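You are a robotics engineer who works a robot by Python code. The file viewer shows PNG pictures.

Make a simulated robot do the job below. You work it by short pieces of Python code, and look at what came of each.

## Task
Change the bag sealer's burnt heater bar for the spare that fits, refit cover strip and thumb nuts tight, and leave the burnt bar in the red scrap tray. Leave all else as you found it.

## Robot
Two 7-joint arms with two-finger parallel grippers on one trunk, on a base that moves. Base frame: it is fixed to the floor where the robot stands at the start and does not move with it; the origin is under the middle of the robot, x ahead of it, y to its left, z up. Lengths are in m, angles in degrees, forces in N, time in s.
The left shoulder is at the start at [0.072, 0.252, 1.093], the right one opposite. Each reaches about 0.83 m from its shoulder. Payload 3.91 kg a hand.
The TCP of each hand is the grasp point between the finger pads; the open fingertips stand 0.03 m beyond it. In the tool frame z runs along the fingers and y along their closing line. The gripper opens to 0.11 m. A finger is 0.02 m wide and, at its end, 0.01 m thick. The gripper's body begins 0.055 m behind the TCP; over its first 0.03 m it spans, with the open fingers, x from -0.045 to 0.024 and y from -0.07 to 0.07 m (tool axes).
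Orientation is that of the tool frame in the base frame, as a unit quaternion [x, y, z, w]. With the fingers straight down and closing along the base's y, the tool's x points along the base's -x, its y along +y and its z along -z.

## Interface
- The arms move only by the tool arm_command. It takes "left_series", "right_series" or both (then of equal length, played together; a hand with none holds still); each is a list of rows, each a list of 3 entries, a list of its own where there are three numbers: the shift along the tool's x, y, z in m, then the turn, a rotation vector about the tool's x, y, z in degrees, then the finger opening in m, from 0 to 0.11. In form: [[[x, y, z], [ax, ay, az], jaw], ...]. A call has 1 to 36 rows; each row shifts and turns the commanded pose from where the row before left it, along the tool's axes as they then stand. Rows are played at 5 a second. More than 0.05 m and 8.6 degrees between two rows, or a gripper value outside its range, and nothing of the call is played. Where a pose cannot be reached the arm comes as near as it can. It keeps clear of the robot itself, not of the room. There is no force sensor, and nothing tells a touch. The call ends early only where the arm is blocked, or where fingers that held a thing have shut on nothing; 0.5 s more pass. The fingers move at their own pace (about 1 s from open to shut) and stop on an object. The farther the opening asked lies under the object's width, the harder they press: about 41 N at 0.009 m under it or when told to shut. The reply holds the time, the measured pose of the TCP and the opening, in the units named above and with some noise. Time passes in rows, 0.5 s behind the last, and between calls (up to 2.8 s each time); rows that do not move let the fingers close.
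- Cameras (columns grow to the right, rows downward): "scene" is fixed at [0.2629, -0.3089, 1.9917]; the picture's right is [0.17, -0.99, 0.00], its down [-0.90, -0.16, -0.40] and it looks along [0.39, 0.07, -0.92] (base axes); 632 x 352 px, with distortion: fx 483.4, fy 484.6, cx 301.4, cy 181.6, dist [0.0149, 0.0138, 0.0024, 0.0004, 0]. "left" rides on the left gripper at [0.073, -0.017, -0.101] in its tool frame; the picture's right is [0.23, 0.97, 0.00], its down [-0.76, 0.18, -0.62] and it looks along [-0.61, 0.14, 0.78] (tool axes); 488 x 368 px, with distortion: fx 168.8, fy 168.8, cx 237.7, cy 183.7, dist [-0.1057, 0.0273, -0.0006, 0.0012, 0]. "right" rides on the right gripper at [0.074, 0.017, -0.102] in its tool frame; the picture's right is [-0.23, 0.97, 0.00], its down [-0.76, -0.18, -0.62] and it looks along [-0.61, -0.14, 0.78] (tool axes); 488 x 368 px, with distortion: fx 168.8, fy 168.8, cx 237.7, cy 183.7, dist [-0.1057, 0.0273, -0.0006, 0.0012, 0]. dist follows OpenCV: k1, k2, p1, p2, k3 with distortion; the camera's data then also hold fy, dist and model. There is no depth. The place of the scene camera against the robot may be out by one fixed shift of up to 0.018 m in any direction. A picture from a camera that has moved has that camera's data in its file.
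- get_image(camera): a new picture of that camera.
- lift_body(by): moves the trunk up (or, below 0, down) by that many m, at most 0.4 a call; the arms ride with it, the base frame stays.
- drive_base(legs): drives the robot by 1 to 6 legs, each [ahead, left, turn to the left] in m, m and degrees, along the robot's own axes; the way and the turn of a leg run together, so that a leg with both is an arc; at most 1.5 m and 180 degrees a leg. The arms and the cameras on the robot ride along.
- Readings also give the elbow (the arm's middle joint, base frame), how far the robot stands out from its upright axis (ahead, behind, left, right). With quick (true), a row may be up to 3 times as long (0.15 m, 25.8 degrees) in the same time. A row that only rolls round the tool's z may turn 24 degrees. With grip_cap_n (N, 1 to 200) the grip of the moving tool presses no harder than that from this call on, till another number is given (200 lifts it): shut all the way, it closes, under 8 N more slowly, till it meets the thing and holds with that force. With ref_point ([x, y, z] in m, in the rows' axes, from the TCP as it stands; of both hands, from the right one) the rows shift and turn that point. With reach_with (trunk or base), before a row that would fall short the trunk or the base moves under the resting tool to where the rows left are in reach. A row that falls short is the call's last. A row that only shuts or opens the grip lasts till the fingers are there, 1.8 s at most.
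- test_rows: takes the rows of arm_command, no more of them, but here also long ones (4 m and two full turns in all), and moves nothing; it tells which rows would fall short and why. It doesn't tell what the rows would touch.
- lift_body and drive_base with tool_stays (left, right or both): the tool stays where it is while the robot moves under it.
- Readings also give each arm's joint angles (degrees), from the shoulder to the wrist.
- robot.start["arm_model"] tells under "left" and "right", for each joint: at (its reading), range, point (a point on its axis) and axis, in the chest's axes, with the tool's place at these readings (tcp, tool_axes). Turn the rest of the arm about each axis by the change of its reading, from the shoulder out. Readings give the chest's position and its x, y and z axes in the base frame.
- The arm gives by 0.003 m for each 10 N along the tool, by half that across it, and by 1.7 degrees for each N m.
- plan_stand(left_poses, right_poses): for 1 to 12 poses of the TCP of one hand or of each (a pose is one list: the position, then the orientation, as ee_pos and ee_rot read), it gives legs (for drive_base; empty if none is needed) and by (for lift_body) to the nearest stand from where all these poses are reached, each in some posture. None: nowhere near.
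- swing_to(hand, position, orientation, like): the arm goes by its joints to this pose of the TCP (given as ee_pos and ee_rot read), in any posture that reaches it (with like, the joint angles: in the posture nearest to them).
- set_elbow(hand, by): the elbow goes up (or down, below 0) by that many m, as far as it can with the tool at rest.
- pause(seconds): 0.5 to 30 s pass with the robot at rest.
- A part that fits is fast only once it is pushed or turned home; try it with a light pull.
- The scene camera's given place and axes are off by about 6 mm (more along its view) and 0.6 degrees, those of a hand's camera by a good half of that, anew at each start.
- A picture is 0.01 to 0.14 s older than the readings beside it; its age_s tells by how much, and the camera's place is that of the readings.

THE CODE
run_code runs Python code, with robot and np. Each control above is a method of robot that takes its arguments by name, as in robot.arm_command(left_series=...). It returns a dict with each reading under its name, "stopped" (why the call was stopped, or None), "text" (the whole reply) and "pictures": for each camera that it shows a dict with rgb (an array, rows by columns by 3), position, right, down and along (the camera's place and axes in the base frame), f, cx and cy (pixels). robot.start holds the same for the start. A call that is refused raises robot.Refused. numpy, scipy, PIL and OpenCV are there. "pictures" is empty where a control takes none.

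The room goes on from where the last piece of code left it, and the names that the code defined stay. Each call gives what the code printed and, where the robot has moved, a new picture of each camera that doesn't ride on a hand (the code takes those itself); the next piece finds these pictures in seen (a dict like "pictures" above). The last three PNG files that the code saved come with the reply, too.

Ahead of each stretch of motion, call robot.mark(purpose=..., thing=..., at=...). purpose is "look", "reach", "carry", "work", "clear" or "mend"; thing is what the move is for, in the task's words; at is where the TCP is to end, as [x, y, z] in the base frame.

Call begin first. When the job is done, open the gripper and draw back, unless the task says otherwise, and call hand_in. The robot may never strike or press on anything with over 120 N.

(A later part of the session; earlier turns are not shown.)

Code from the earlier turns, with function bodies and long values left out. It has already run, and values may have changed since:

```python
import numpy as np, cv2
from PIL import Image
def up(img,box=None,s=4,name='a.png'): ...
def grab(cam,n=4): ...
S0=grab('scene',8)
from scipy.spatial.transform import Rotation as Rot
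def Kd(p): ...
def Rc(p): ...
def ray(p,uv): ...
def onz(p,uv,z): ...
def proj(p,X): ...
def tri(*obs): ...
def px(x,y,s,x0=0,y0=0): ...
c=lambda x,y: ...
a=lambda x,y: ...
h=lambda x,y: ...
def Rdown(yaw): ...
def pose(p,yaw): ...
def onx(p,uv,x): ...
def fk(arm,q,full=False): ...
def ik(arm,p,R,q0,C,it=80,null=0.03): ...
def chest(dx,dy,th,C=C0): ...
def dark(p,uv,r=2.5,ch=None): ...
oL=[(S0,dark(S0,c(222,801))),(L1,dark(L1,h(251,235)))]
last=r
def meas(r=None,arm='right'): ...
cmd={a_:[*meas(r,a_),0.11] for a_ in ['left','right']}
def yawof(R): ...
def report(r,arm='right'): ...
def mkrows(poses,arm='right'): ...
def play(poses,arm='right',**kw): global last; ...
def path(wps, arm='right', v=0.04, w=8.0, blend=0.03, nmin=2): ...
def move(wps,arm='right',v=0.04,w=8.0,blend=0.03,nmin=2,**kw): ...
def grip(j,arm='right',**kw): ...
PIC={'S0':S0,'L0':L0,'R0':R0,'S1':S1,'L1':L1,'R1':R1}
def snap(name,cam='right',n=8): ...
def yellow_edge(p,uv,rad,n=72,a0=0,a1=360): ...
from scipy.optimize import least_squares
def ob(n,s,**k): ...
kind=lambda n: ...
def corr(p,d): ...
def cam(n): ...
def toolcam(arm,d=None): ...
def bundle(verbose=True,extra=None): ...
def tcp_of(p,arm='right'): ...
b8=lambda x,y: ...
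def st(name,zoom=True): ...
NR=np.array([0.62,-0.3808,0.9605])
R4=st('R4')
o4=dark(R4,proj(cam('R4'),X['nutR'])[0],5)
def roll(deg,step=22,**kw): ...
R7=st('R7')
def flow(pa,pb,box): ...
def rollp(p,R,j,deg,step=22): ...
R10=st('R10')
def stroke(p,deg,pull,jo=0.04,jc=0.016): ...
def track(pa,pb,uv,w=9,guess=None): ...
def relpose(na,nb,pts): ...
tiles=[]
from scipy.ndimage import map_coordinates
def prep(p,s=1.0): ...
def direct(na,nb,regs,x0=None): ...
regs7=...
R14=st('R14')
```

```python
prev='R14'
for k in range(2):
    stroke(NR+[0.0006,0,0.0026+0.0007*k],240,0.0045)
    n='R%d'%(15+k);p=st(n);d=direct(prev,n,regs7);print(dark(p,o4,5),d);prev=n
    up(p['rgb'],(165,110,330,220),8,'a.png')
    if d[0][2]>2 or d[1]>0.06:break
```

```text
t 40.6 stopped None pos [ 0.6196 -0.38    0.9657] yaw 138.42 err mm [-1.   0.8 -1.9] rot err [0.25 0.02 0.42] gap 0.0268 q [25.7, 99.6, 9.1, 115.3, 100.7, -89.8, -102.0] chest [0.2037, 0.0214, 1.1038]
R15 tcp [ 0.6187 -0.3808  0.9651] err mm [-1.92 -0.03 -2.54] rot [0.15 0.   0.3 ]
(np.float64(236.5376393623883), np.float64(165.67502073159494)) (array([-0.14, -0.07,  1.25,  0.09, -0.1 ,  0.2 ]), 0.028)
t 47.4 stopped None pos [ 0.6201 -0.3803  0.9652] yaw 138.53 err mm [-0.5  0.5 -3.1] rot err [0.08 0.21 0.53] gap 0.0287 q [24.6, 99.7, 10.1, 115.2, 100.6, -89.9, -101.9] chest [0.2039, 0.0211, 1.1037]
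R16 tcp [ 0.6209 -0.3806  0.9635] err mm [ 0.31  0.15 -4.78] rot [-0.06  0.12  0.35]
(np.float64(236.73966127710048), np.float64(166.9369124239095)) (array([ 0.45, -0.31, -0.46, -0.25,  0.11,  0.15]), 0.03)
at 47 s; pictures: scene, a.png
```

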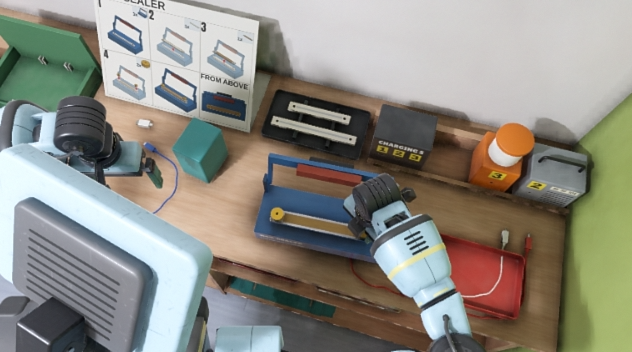

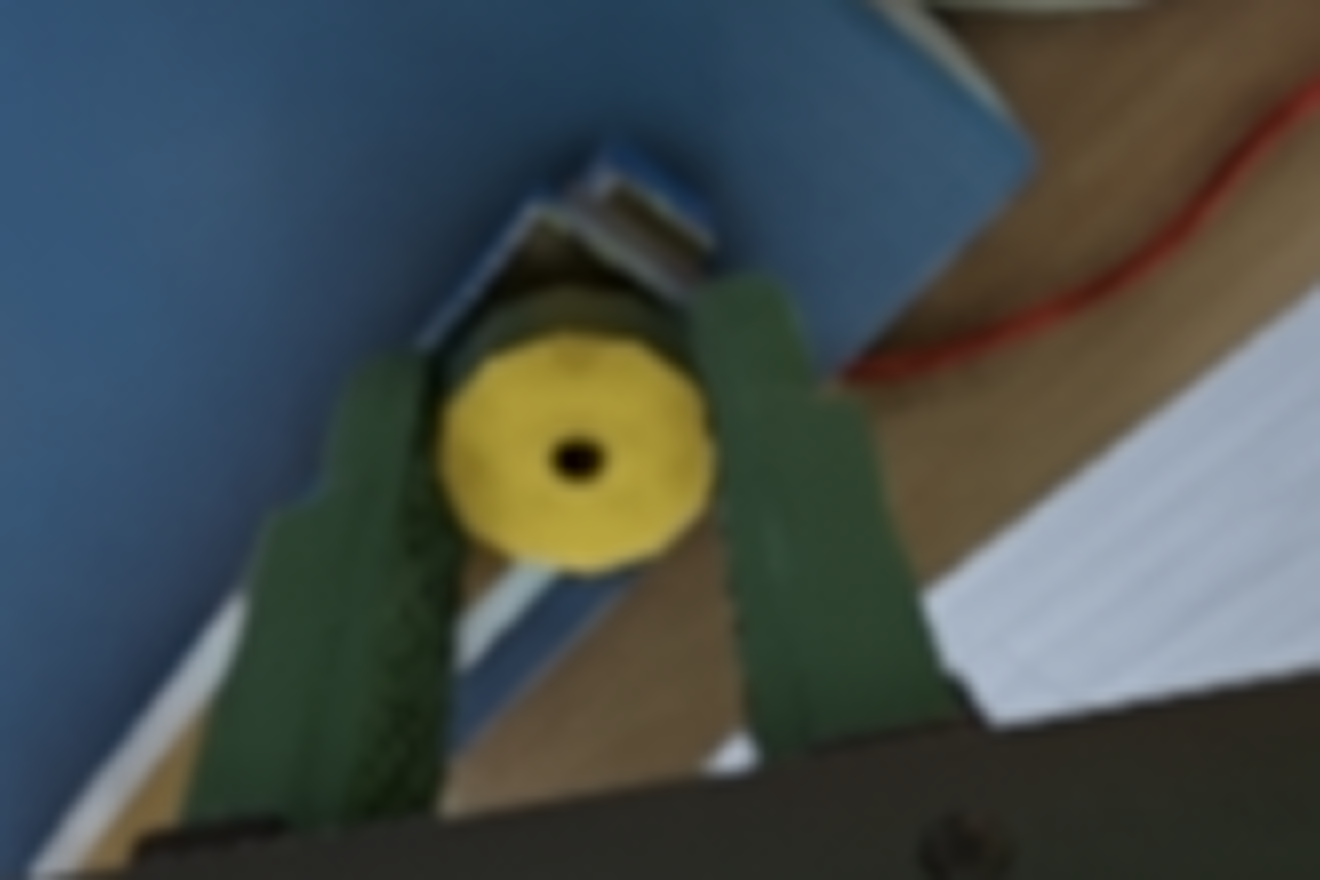

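```python
def nutrise(n,ref='R7',regs=None):
    d=direct(ref,n,regs or regs7,x0=np.r_[0,0,(tcp_of(PIC[n])[0][2]-tcp_of(PIC[ref])[0][2])*1000,0,0,0])
    dv=dark(PIC[n],o4,5)[1]-dark(PIC[ref],o4,5)[1];xt=PIC[ref]['cmd'][1].apply([1,0,0])
    return d[0][2],round(d[0][2]+(dv-0.95*d[0][:3]@xt)/0.63,2),d[1]
for n in ['R11','R12','R14','R15','R16']:print(n,nutrise(n))
h0=nutrise('R16')[1]
for k in range(2):
    stroke(NR+[0.0006,0,0.004+0.0007*k],240,0.0045)
    n='R%d'%(17+k);p=st(n);d=nutrise(n);print(dark(p,o4,5),d)
    up(p['rgb'],(165,110,330,220),8,'a.png')
    if not 0.25<d[1]-h0<1.5:break
    h0=d[1]
```

```text
R11 (np.float64(0.1), np.float64(0.87), 0.031)
R12 (np.float64(1.91), np.float64(1.85), 0.04)
R14 (np.float64(2.74), np.float64(2.43), 0.04)
R15 (np.float64(3.9), np.float64(3.12), 0.047)
R16 (np.float64(3.37), np.float64(3.79), 0.05)
t 54.2 stopped None pos [ 0.6193 -0.3808  0.9687] yaw 138.42 err mm [-1.3  0.  -0.3] rot err [-0.17  0.19  0.42] gap 0.0287 q [24.2, 99.9, 11.0, 114.9, 101.0, -90.5, -102.0] chest [0.2036, 0.0212, 1.1034]
R17 tcp [ 0.6196 -0.3808  0.9684] err mm [-1.   -0.02 -0.59] rot [-0.17  0.38  0.22]
(np.float64(236.76313165556576), np.float64(167.44902883579945)) (np.float64(6.71), np.float64(7.36), 0.055)
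at 54 s; pictures: scene, a.png
```

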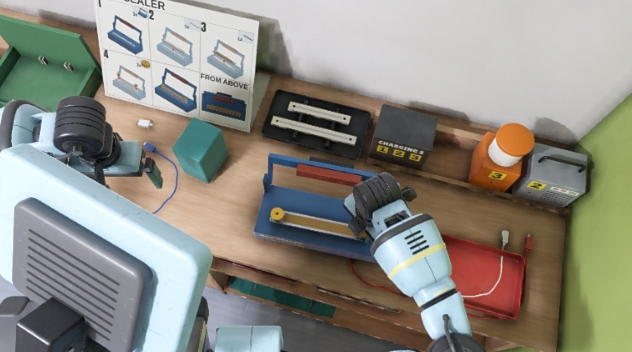

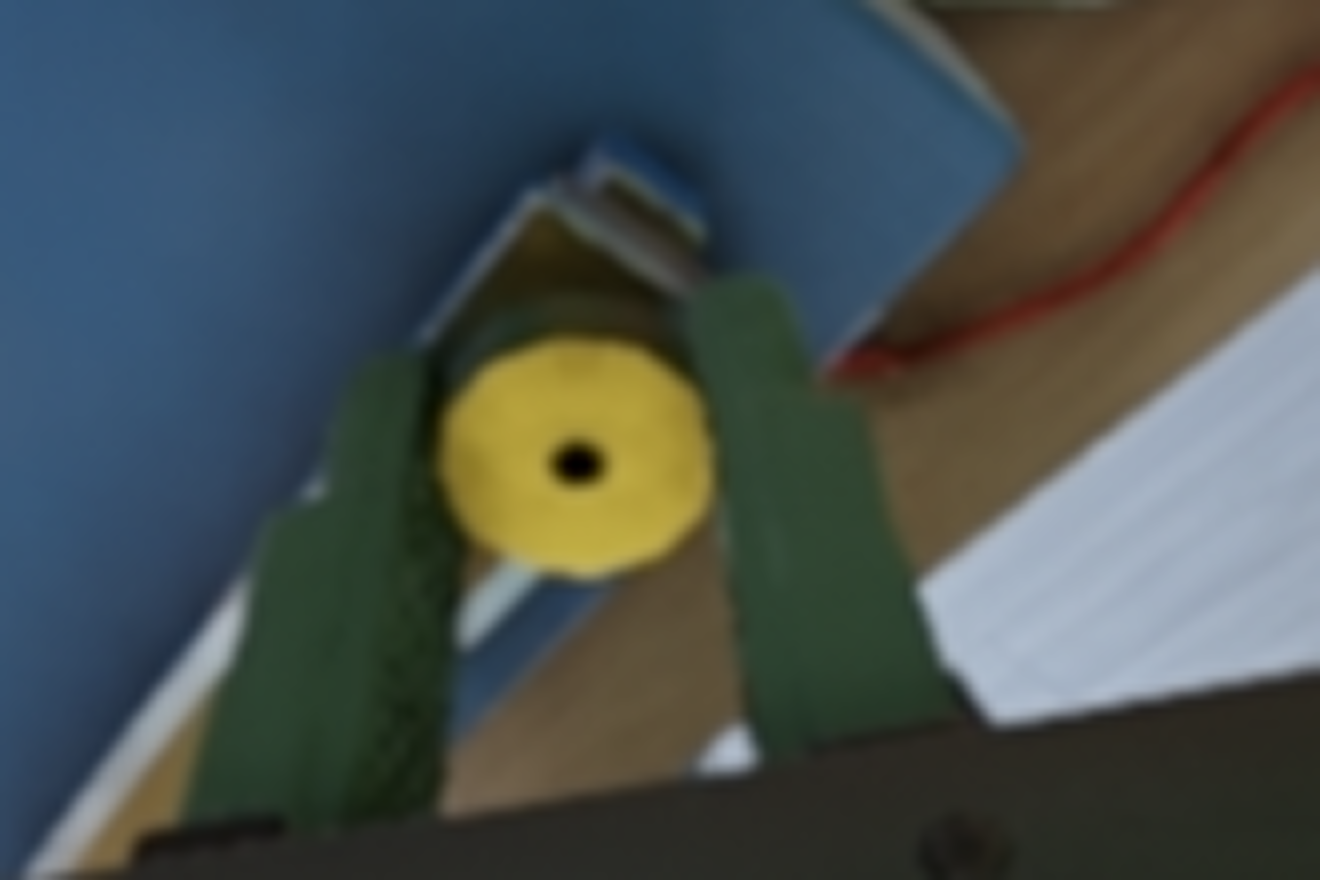

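```python
PARK_R=np.array([0.572,-0.088,0.8825])
robot.mark(purpose='carry',thing='right thumb nut',at=PARK_R.tolist())
move([([0.6206,-0.3808,0.99],138,None),([0.612,-0.362,1.0],110,None)],v=0.02,blend=0.008)
R18=st('R18');print(dark(R18,o4,5));up(R18['rgb'],(165,70,330,200),8,'a.png');up(R18['rgb'],None,3,'b.png')
```

```text
t 55.3 stopped stopped in row 5 (right hand): the held thing left the tool; the commanded pose is now the measured one pos [ 0.616  -0.3696  0.9951] yaw 122.26 err mm [ 4.  -7.6 -4.9] rot err [-0.19  0.13 12.26] gap 0.0156 q [25.7, 103.3, 12.2, 115.6, 105.1, -91.1, -84.7] chest [0.2036, 0.0213, 1.1034]
time: 55.3
left_ee_pos: [0.5745, 0.0918, 1.1563]
left_ee_rot: [-0.087, 0.996, 0.0, 0.0]
left_finger_gap: 0.11
left_joint angles: [142.4, 10.1, -72.5, 86.9, -67.8, 111.1, -95.6]
left_elbow: [0.469, 0.358, 1.2261]
right_ee_pos: [0.616, -0.3696, 0.9951]
right_ee_rot: [0.876, -0.483, 0.0, 0.002]
right_finger_gap: 0.0156
right_joint angles: [25.7, 103.3, 12.2, 115.6, 105.1, -91.1, -84.7]
right_elbow: [0.3557, -0.5319, 1.1758]
right joints allow a turn about the tool's z of: [280.0, -80.0]
trunk travel left (down, up): [-0.357, 0.157]
robot x, y, heading: [0.1502, 0.0111, 10.0]
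stands out: [0.481, 0.305, 0.351, 0.648]
chest position: [0.2036, 0.0213, 1.1034]
chest axes: [[0.8504, 0.1498, -0.5043], [-0.1735, 0.9848, -0.0001], [0.4966, 0.0875, 0.8635]]
stopped in row 5 (right hand): the held thing left the tool; the commanded pose is now the measured one
Traceback (most recent call last):
  File "code29", line 4, in <module>
    move([([0.6206,-0.3808,0.99],138,None),([0.612,-0.362,1.0],110,None)],v=0.02,blend=0.008)
    ~~~~^^^^^^^^^^^^^^^^^^^^^^^^^^^^^^^^^^^^^^^^^^^^^^^^^^^^^^^^^^^^^^^^^^^^^^^^^^^^^^^^^^^^^
  File "code10", line 53, in move
    def move(wps,arm='right',v=0.04,w=8.0,blend=0.03,nmin=2,**kw): return play(path(wps,arm,v,w,blend,nmin),arm,**kw)
                                                                          ~~~~^^^^^^^^^^^^^^^^^^^^^^^^^^^^^^^^^^^^^^^
  File "code10", line 29, in play
    if last['stopped']: raise RuntimeError('stopped')
                        ^^^^^^^^^^^^^^^^^^^^^^^^^^^^^
RuntimeError: stopped
at 55 s; pictures: scene
```

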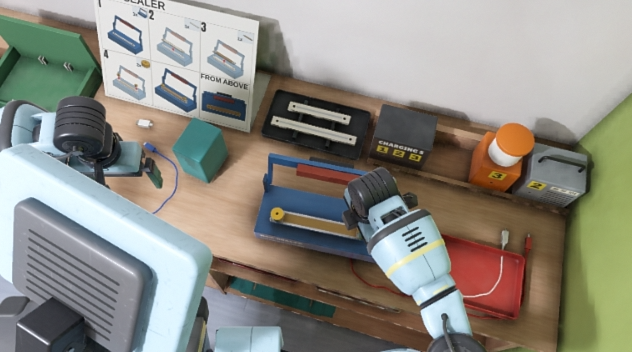

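```python
R18=snap('R18');P,R=tcp_of(R18);Pm,Rm=meas(last)
cmd['right']=[(P+Pm)/2,Rot.concatenate([R,Rm]).mean(),0.016];print(P,Pm,yawof(R))
up(R18['rgb'],(165,70,330,200),8,'a.png');up(R18['rgb'],None,3,'b.png')
```

```text
[ 0.6157 -0.3697  0.9945] [ 0.616  -0.3696  0.9951] 122.28964290063023
at 55 s; pictures: a.png, b.png
```

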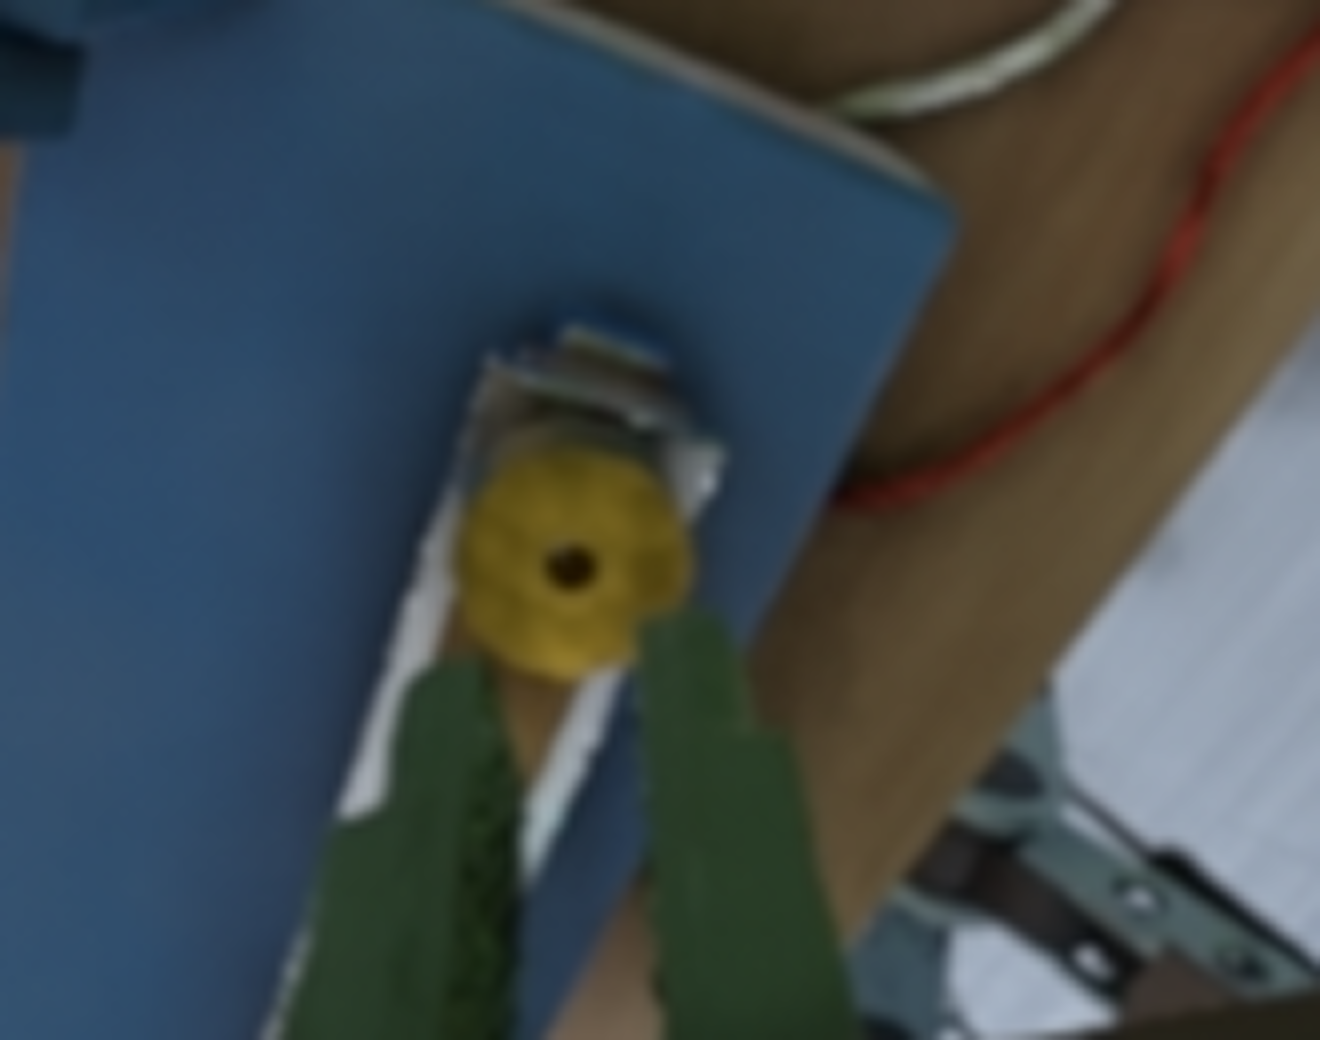

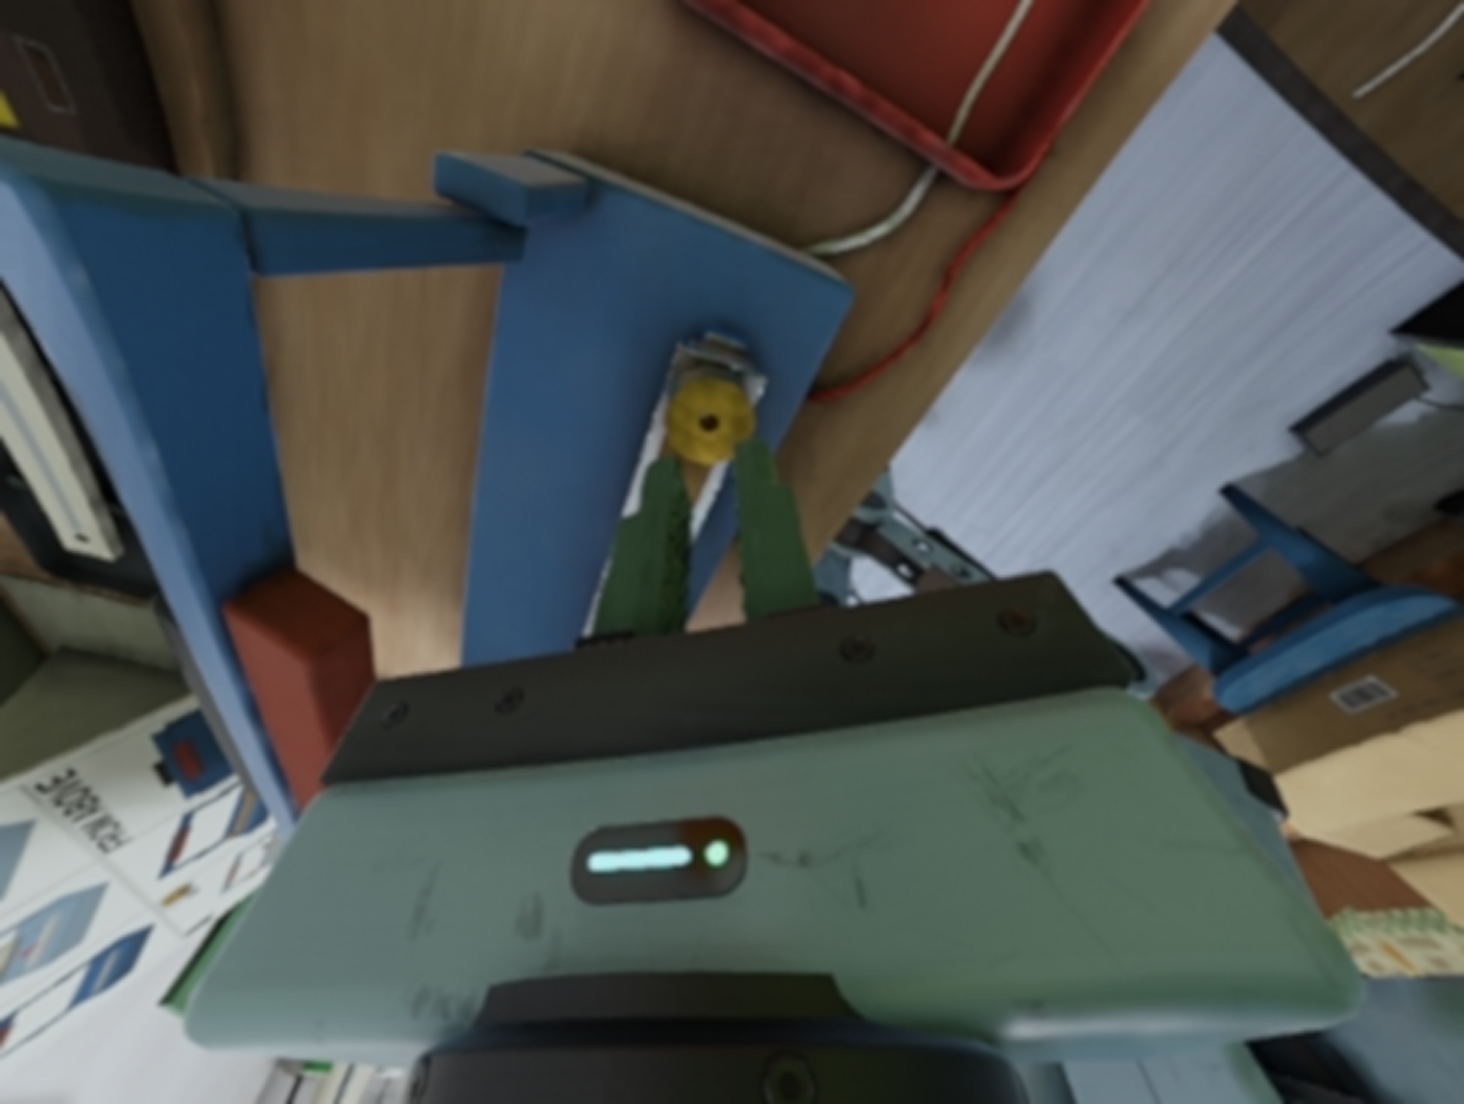

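```python
o18=dark(R18,px(570,566,8,165,70),4.5)
for z in [0.942,0.946,0.95,0.954]:
    e=yellow_edge(R18,o18,14,16,80,200);P=np.array([onz(cam('R18'),u,z) for u in e]);Cc=onz(cam('R18'),o18,z);print(Cc,np.median(np.linalg.norm(P-Cc,axis=1)))
print('FR',onz(cam('R18'),px(962,215,8,165,70),0.8978))
S3=snap('S3','scene');L4=snap('L4','left');print(dark(S3,oL[0][1]),oL[0][1],dark(L4,oL[1][1]))
for u in [c(85,908),c(175,440),c(345,545)]:print(track(S0,S3,np.array(u),6)-u)
up(S3['rgb'],(240,130,420,280),6,'a.png')
up(np.hstack([PIC[n]['rgb'][110:200,200:280] for n in ['R7','R16','R17']]),None,6,'b.png')
```

```text
[ 0.6198 -0.3784  0.942 ] 0.015213589934209995
[ 0.6204 -0.3801  0.946 ] 0.014826137628459551
[ 0.6209 -0.3818  0.95  ] 0.014438685322709095
[ 0.6215 -0.3834  0.954 ] 0.014051233016958653
FR [ 0.5795 -0.4275  0.8978]
(np.float64(276.5932080924855), np.float64(213.11247591522158)) (np.float64(276.5594258491617), np.float64(213.08247231330816)) (np.float64(83.60742985166279), np.float64(78.13672165639468))
[0.0465 2.013 ]
[ 0.4587 -0.7184]
[0.4033 0.118 ]
at 55 s; pictures: a.png, b.png
```

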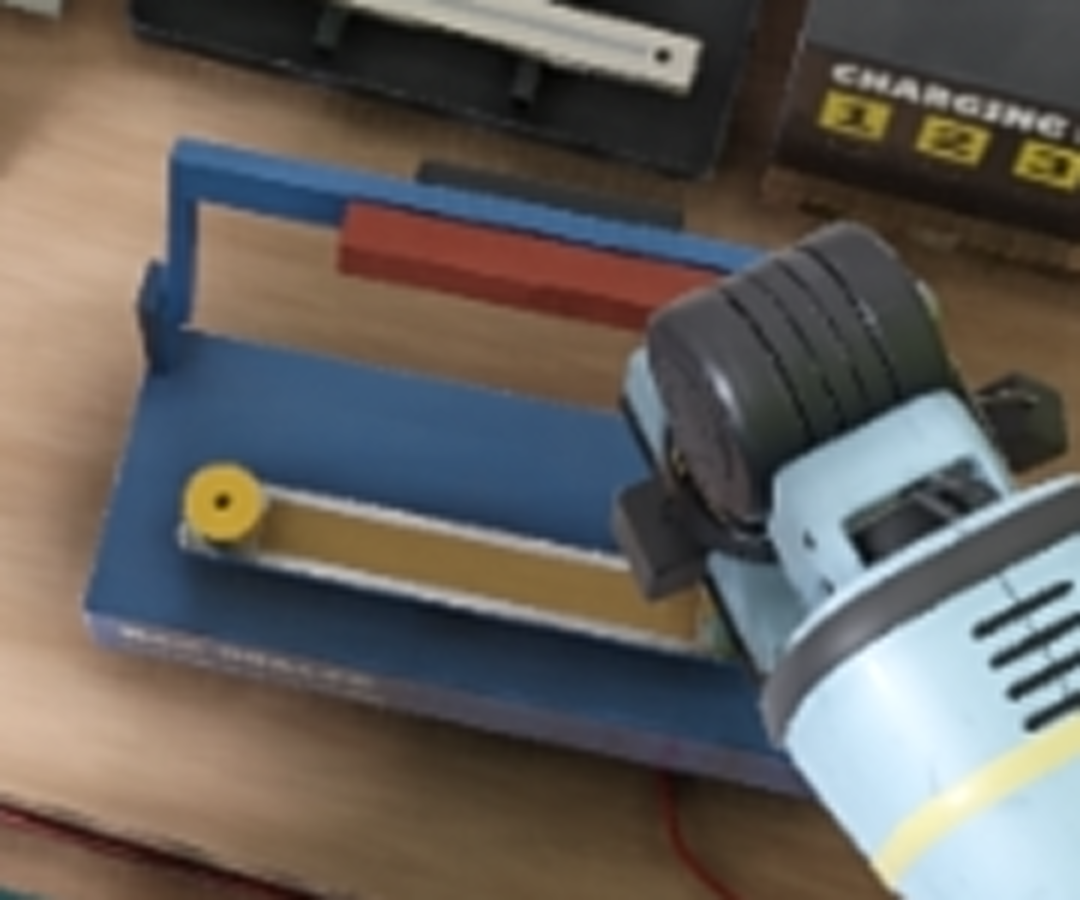

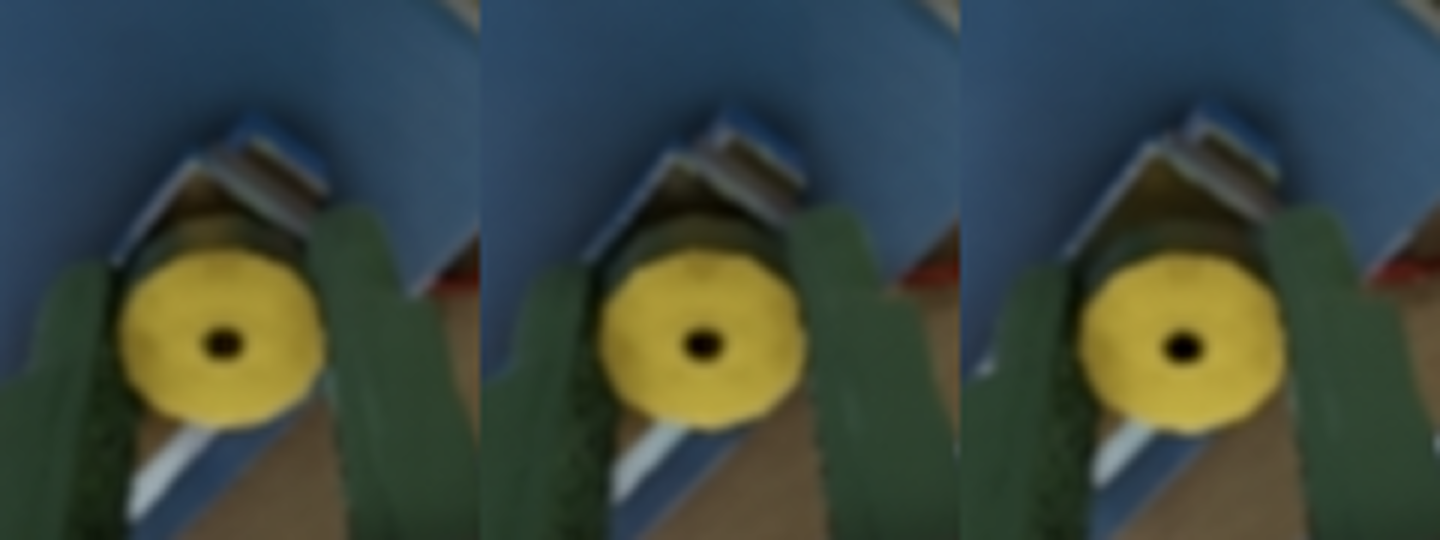

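```python
robot.mark(purpose='mend',thing='right thumb nut',at=[0.6203,-0.3808,0.965])
p=np.array([0.6203,-0.3808,0.9655])
A=path([([0.6203,-0.3808,0.99],106,0.046),(p,90,0.046)],v=0.015,blend=0.005)
play(A+rollp(p,A[-1][1],0.046,-190))
R19=st('R19');print(dark(R19,o4,5),o4)
regs4=[([(490,90),(560,90),(660,400),(600,400)],.898),([(850,60),(960,60),(1000,450),(930,450)],.898),([(570,400),(610,400),(590,520),(555,520)],.85),([(10,380),(240,520),(350,580),(540,560),(520,620),(300,680),(10,780)],.1),([(0,120),(300,20),(340,150),(0,340)],.4),([(1080,150),(1460,150),(1460,600),(1150,600)],1.03)]
print(direct('R4','R19',regs4,x0=np.r_[0,0,4.,0,0,0]))
up(R19['rgb'],(165,110,330,220),8,'a.png');up(R19['rgb'],None,3,'b.png');up(R4['rgb'],None,3,'c.png')
```

```text
t 59.5 stopped None pos [ 0.6218 -0.3813  0.9657] yaw -99.98 err mm [ 1.5 -0.5  0.2] rot err [0.1  0.24 0.02] gap 0.0457 q [26.6, 119.4, -5.9, 114.7, 114.1, -70.0, 129.7] chest [0.2029, 0.0228, 1.101]
R19 tcp [ 0.6207 -0.3813  0.9662] err mm [ 0.37 -0.54  0.72] rot [-0.05  0.1  -0.03]
(np.float64(235.45091635691725), np.float64(166.31947518065732)) (np.float64(237.34269309422683), np.float64(166.66993865030676))
(array([ 1.44, -0.71,  4.26,  0.11, -0.03,  0.23]), 0.053)
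at 60 s; pictures: scene, a.png, b.png, c.png
```

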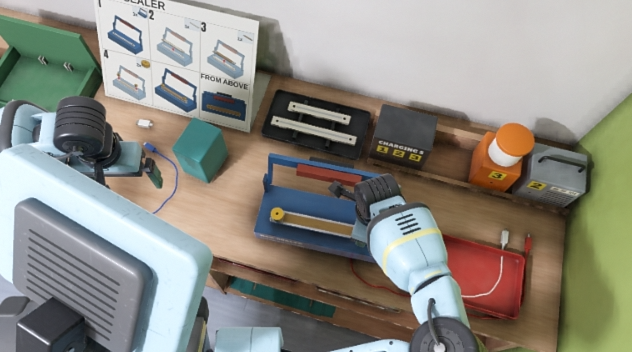

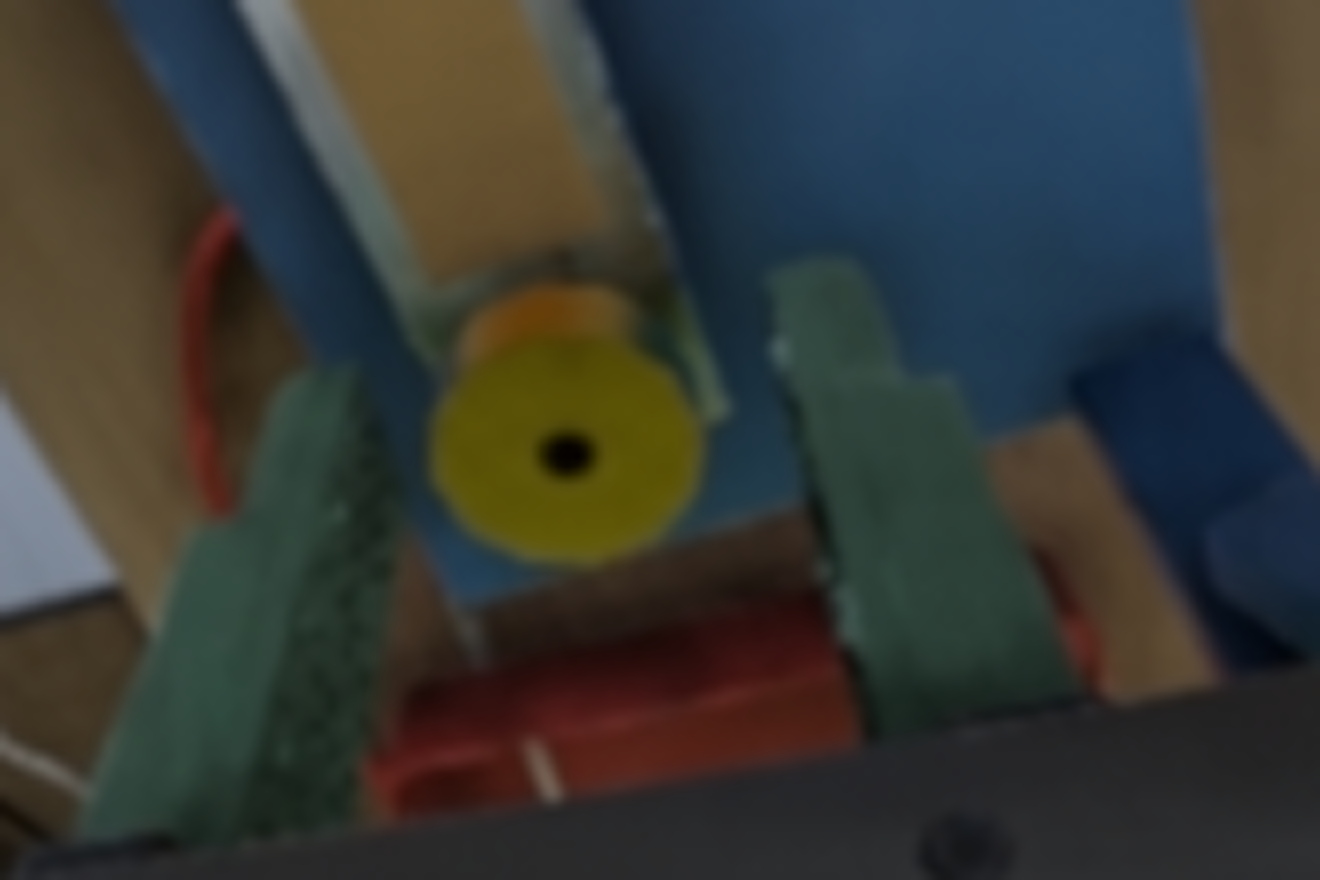

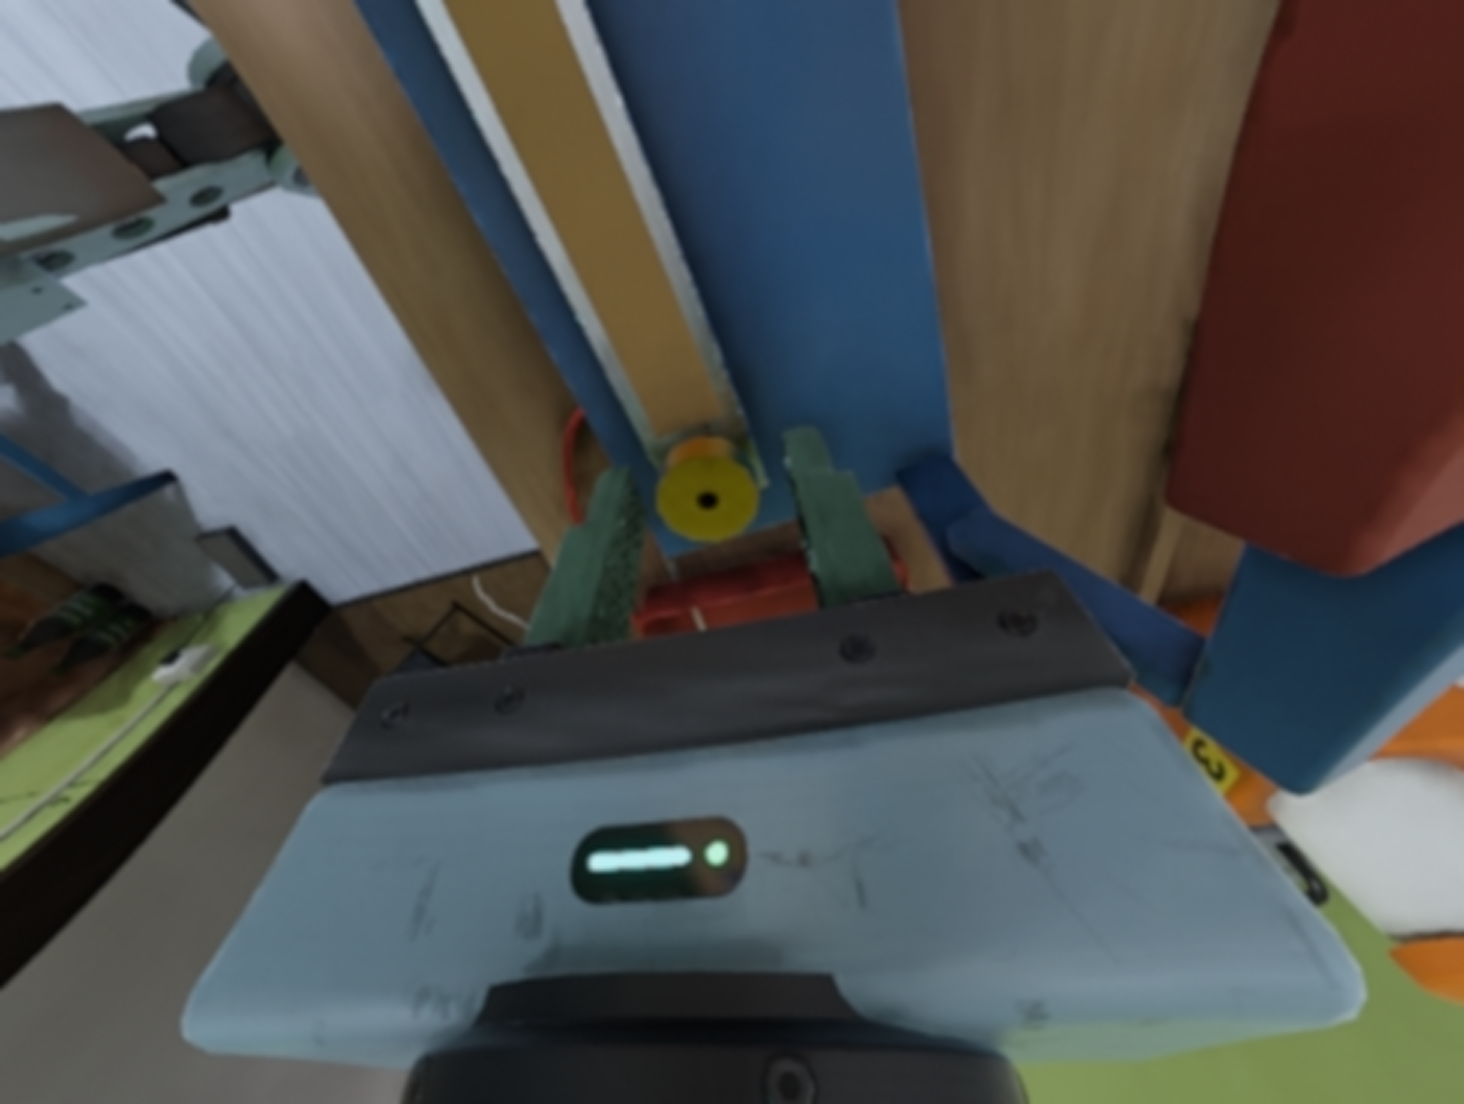

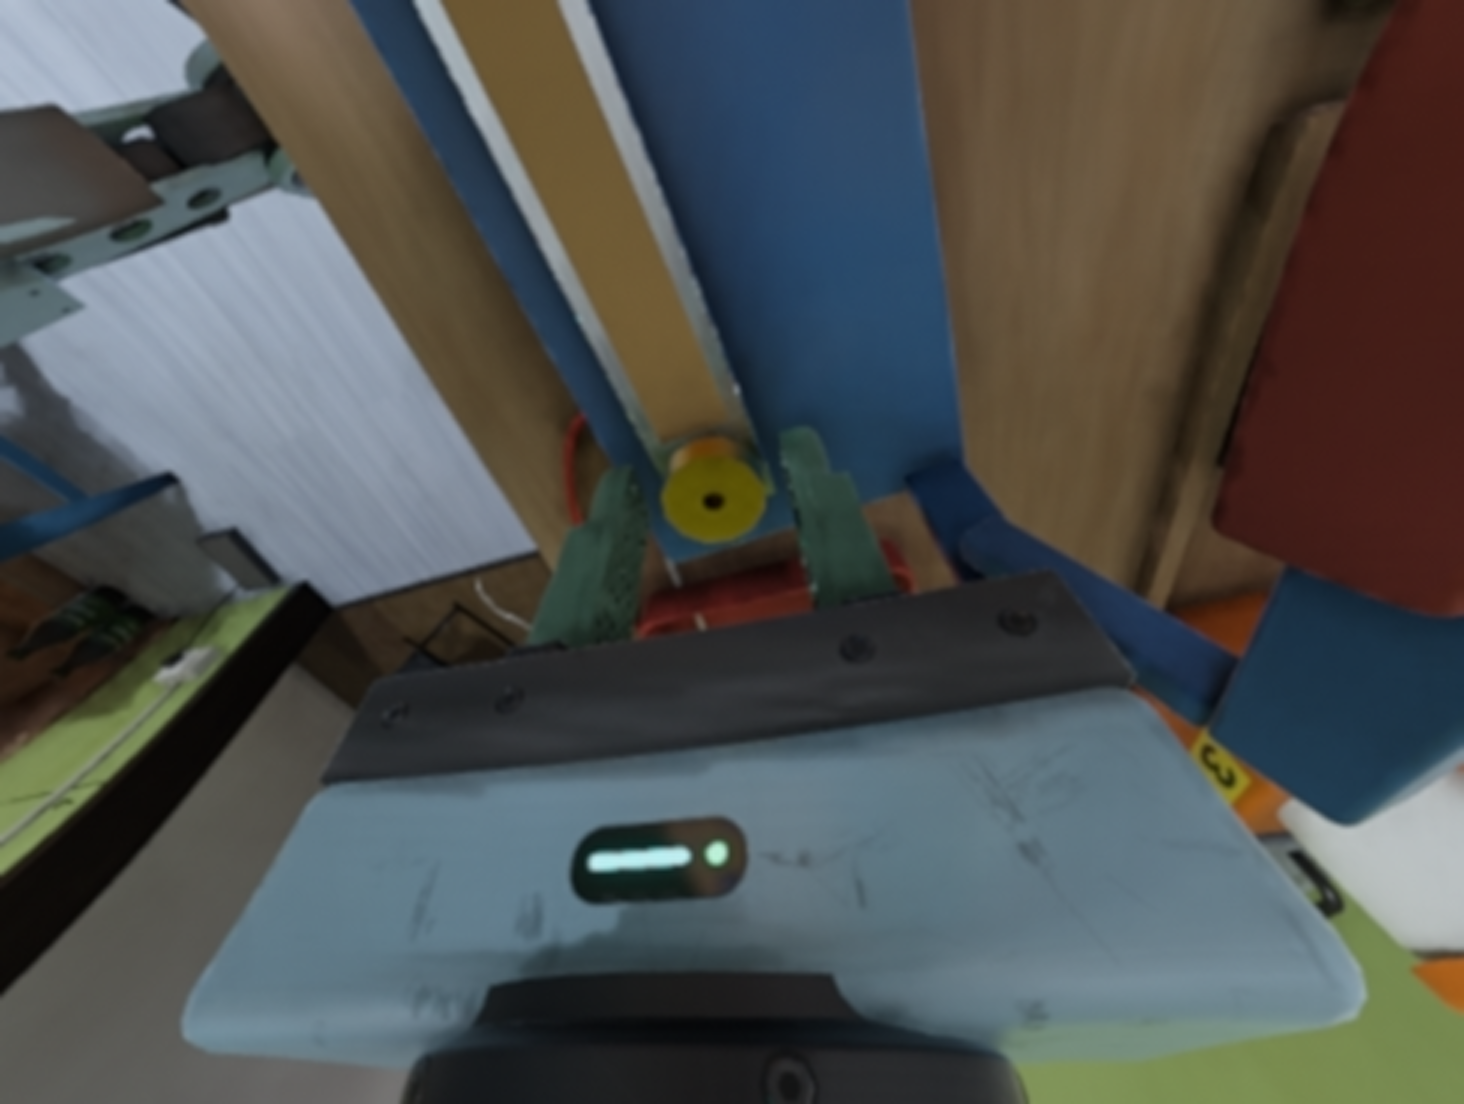

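```python
def phase(p,zt=0.019,o=None):
    o=o or dark(p,o4,5);tc=toolcam('right');oo,v=ray(tc,o);P=oo+v*(zt-oo[2])/v[2]
    g=p['rgb'].astype(np.float32);Y=(g[...,0]+g[...,1])/2-g[...,2]
    from scipy.ndimage import gaussian_filter1d
    an=np.radians(np.arange(80,281,2.));rr=np.arange(0.011,0.019,0.00005);rad=[]
    for t in an:
        uv=proj(tc,P+np.c_[rr*np.cos(t),rr*np.sin(t),0*rr]);val=map_coordinates(Y,[uv[:,1],uv[:,0]],order=1)
        rad.append(rr[gaussian_filter1d(val,10,order=1).argmin()])
    A=np.c_[np.ones(len(an)),np.cos(an),np.sin(an),np.cos(2*an),np.sin(2*an),np.cos(12*an),np.sin(12*an)]
    x=least_squares(lambda x:A@x-np.array(rad)*1000,np.r_[15.,np.zeros(6)],loss='soft_l1',f_scale=0.2).x
    return np.degrees(np.arctan2(x[6],x[5]))/12,np.hypot(x[5],x[6]),np.median(rad)   # vertex angle in tool xy
for n in ['R4','R10','R12','R16','R19']:print(n,phase(PIC[n]))
```

```text
R4 (np.float64(-7.144549475276747), np.float64(0.08414949982510837), np.float64(0.014599999999999978))
R10 (np.float64(-7.234874337531077), np.float64(0.10168414364287218), np.float64(0.014699999999999977))
R12 (np.float64(7.233450758307203), np.float64(0.08143496329110543), np.float64(0.014549999999999978))
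R16 (np.float64(5.786302773733635), np.float64(0.0691266583869146), np.float64(0.014899999999999976))
R19 (np.float64(1.6797719118969783), np.float64(0.11169028348808248), np.float64(0.014399999999999979))
at 60 s; pictures: none, as the robot has not moved
```

```python
cmd['right'][0]=cmd['right'][0]+[0.0005,-0.0004,0]
p=np.array([0.6201,-0.3808,0.964]);R=cmd['right'][1]
play([(p,R,0.046),(p,R,0.014)])
R20=st('R20');print(dark(R20,o4,5));up(R20['rgb'],(165,110,330,220),8,'a.png')
move([(p+[0,0,0.008],-60,None)])
R21=st('R21');print(dark(R21,o4,5));up(R21['rgb'],(165,110,330,220),8,'b.png')
```

```text
t 60.2 stopped None pos [ 0.6193 -0.3807  0.9649] yaw -99.98 err mm [-0.8  0.1  0.9] rot err [0.1  0.24 0.02] gap 0.027 q [26.9, 119.3, -6.3, 114.9, 113.9, -69.9, 129.8] chest [0.2028, 0.0228, 1.1011]
R20 tcp [ 0.6198 -0.3819  0.9647] err mm [-0.3  -1.12  0.69] rot [ 0.08  0.16 -0.01]
(np.float64(236.5603401623502), np.float64(166.32253575570158))
t 62.0 stopped None pos [ 0.6197 -0.3813  0.9728] yaw -60.00 err mm [-0.4 -0.5  0.8] rot err [ 0.  0. -0.] gap 0.027 q [28.7, 113.8, -2.7, 114.8, 110.3, -76.4, 92.1] chest [0.2029, 0.0228, 1.1011]
R21 tcp [ 0.6198 -0.3816  0.9712] err mm [-0.31 -0.77 -0.75] rot [ 0.04  0.02 -0.03]
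(np.float64(236.263199596629), np.float64(165.5308650867968))
at 62 s; pictures: scene, a.png, b.png
```

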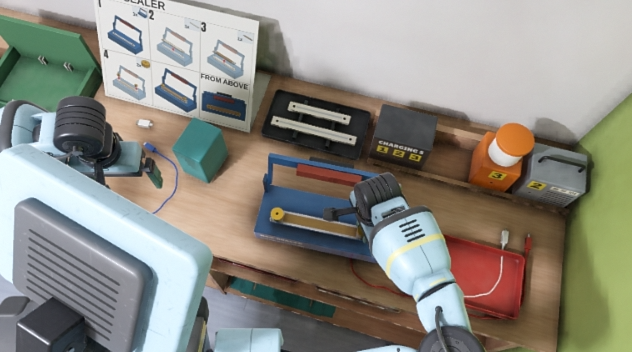

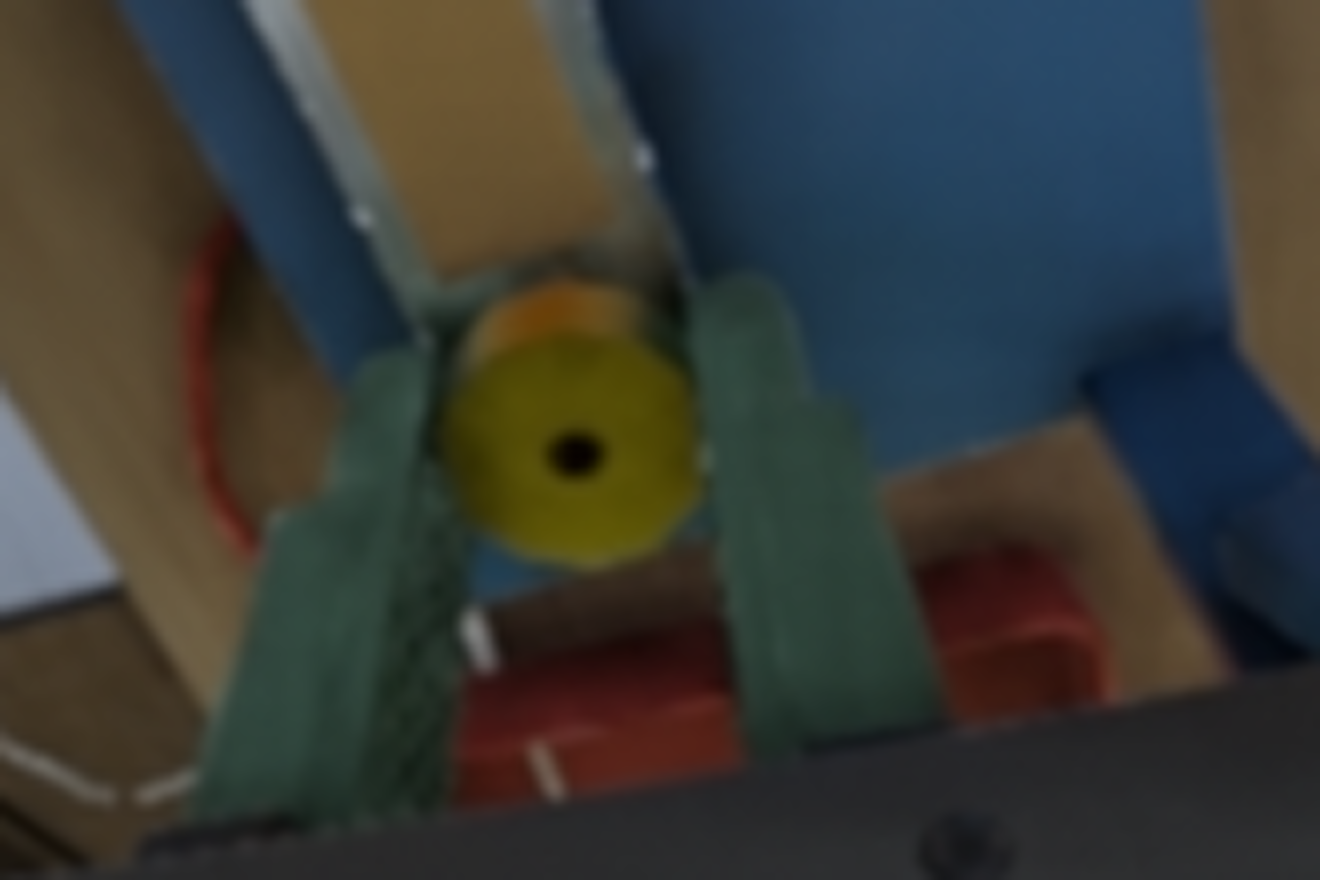

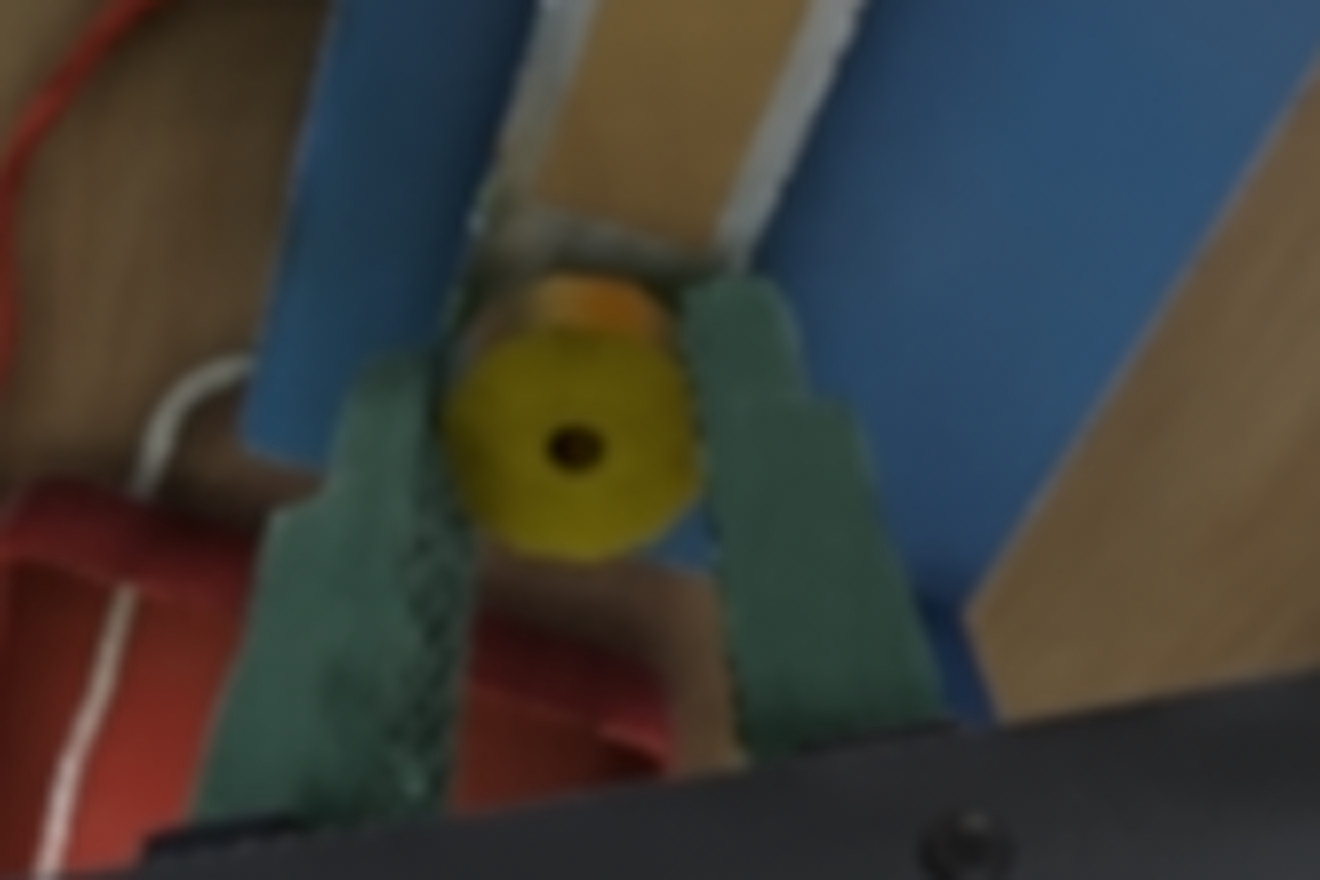

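```python
move([(p+[0,0,0.02],-28,None)])
R22=st('R22');print(dark(R22,o4,5));up(R22['rgb'],(165,110,330,220),8,'b.png')
```

```text
t 63.6 stopped None pos [ 0.6189 -0.3817  0.9839] yaw -27.88 err mm [-1.2 -0.9 -0.1] rot err [ 0.22 -0.06  0.12] gap 0.027 q [29.9, 110.4, 0.6, 114.2, 108.9, -81.8, 60.8] chest [0.2029, 0.0228, 1.1011]
R22 tcp [ 0.6196 -0.383   0.985 ] err mm [-0.54 -2.25  0.98] rot [0.12 0.02 0.11]
(np.float64(236.4271148312079), np.float64(165.53395562177712))
at 64 s; pictures: scene, b.png
```

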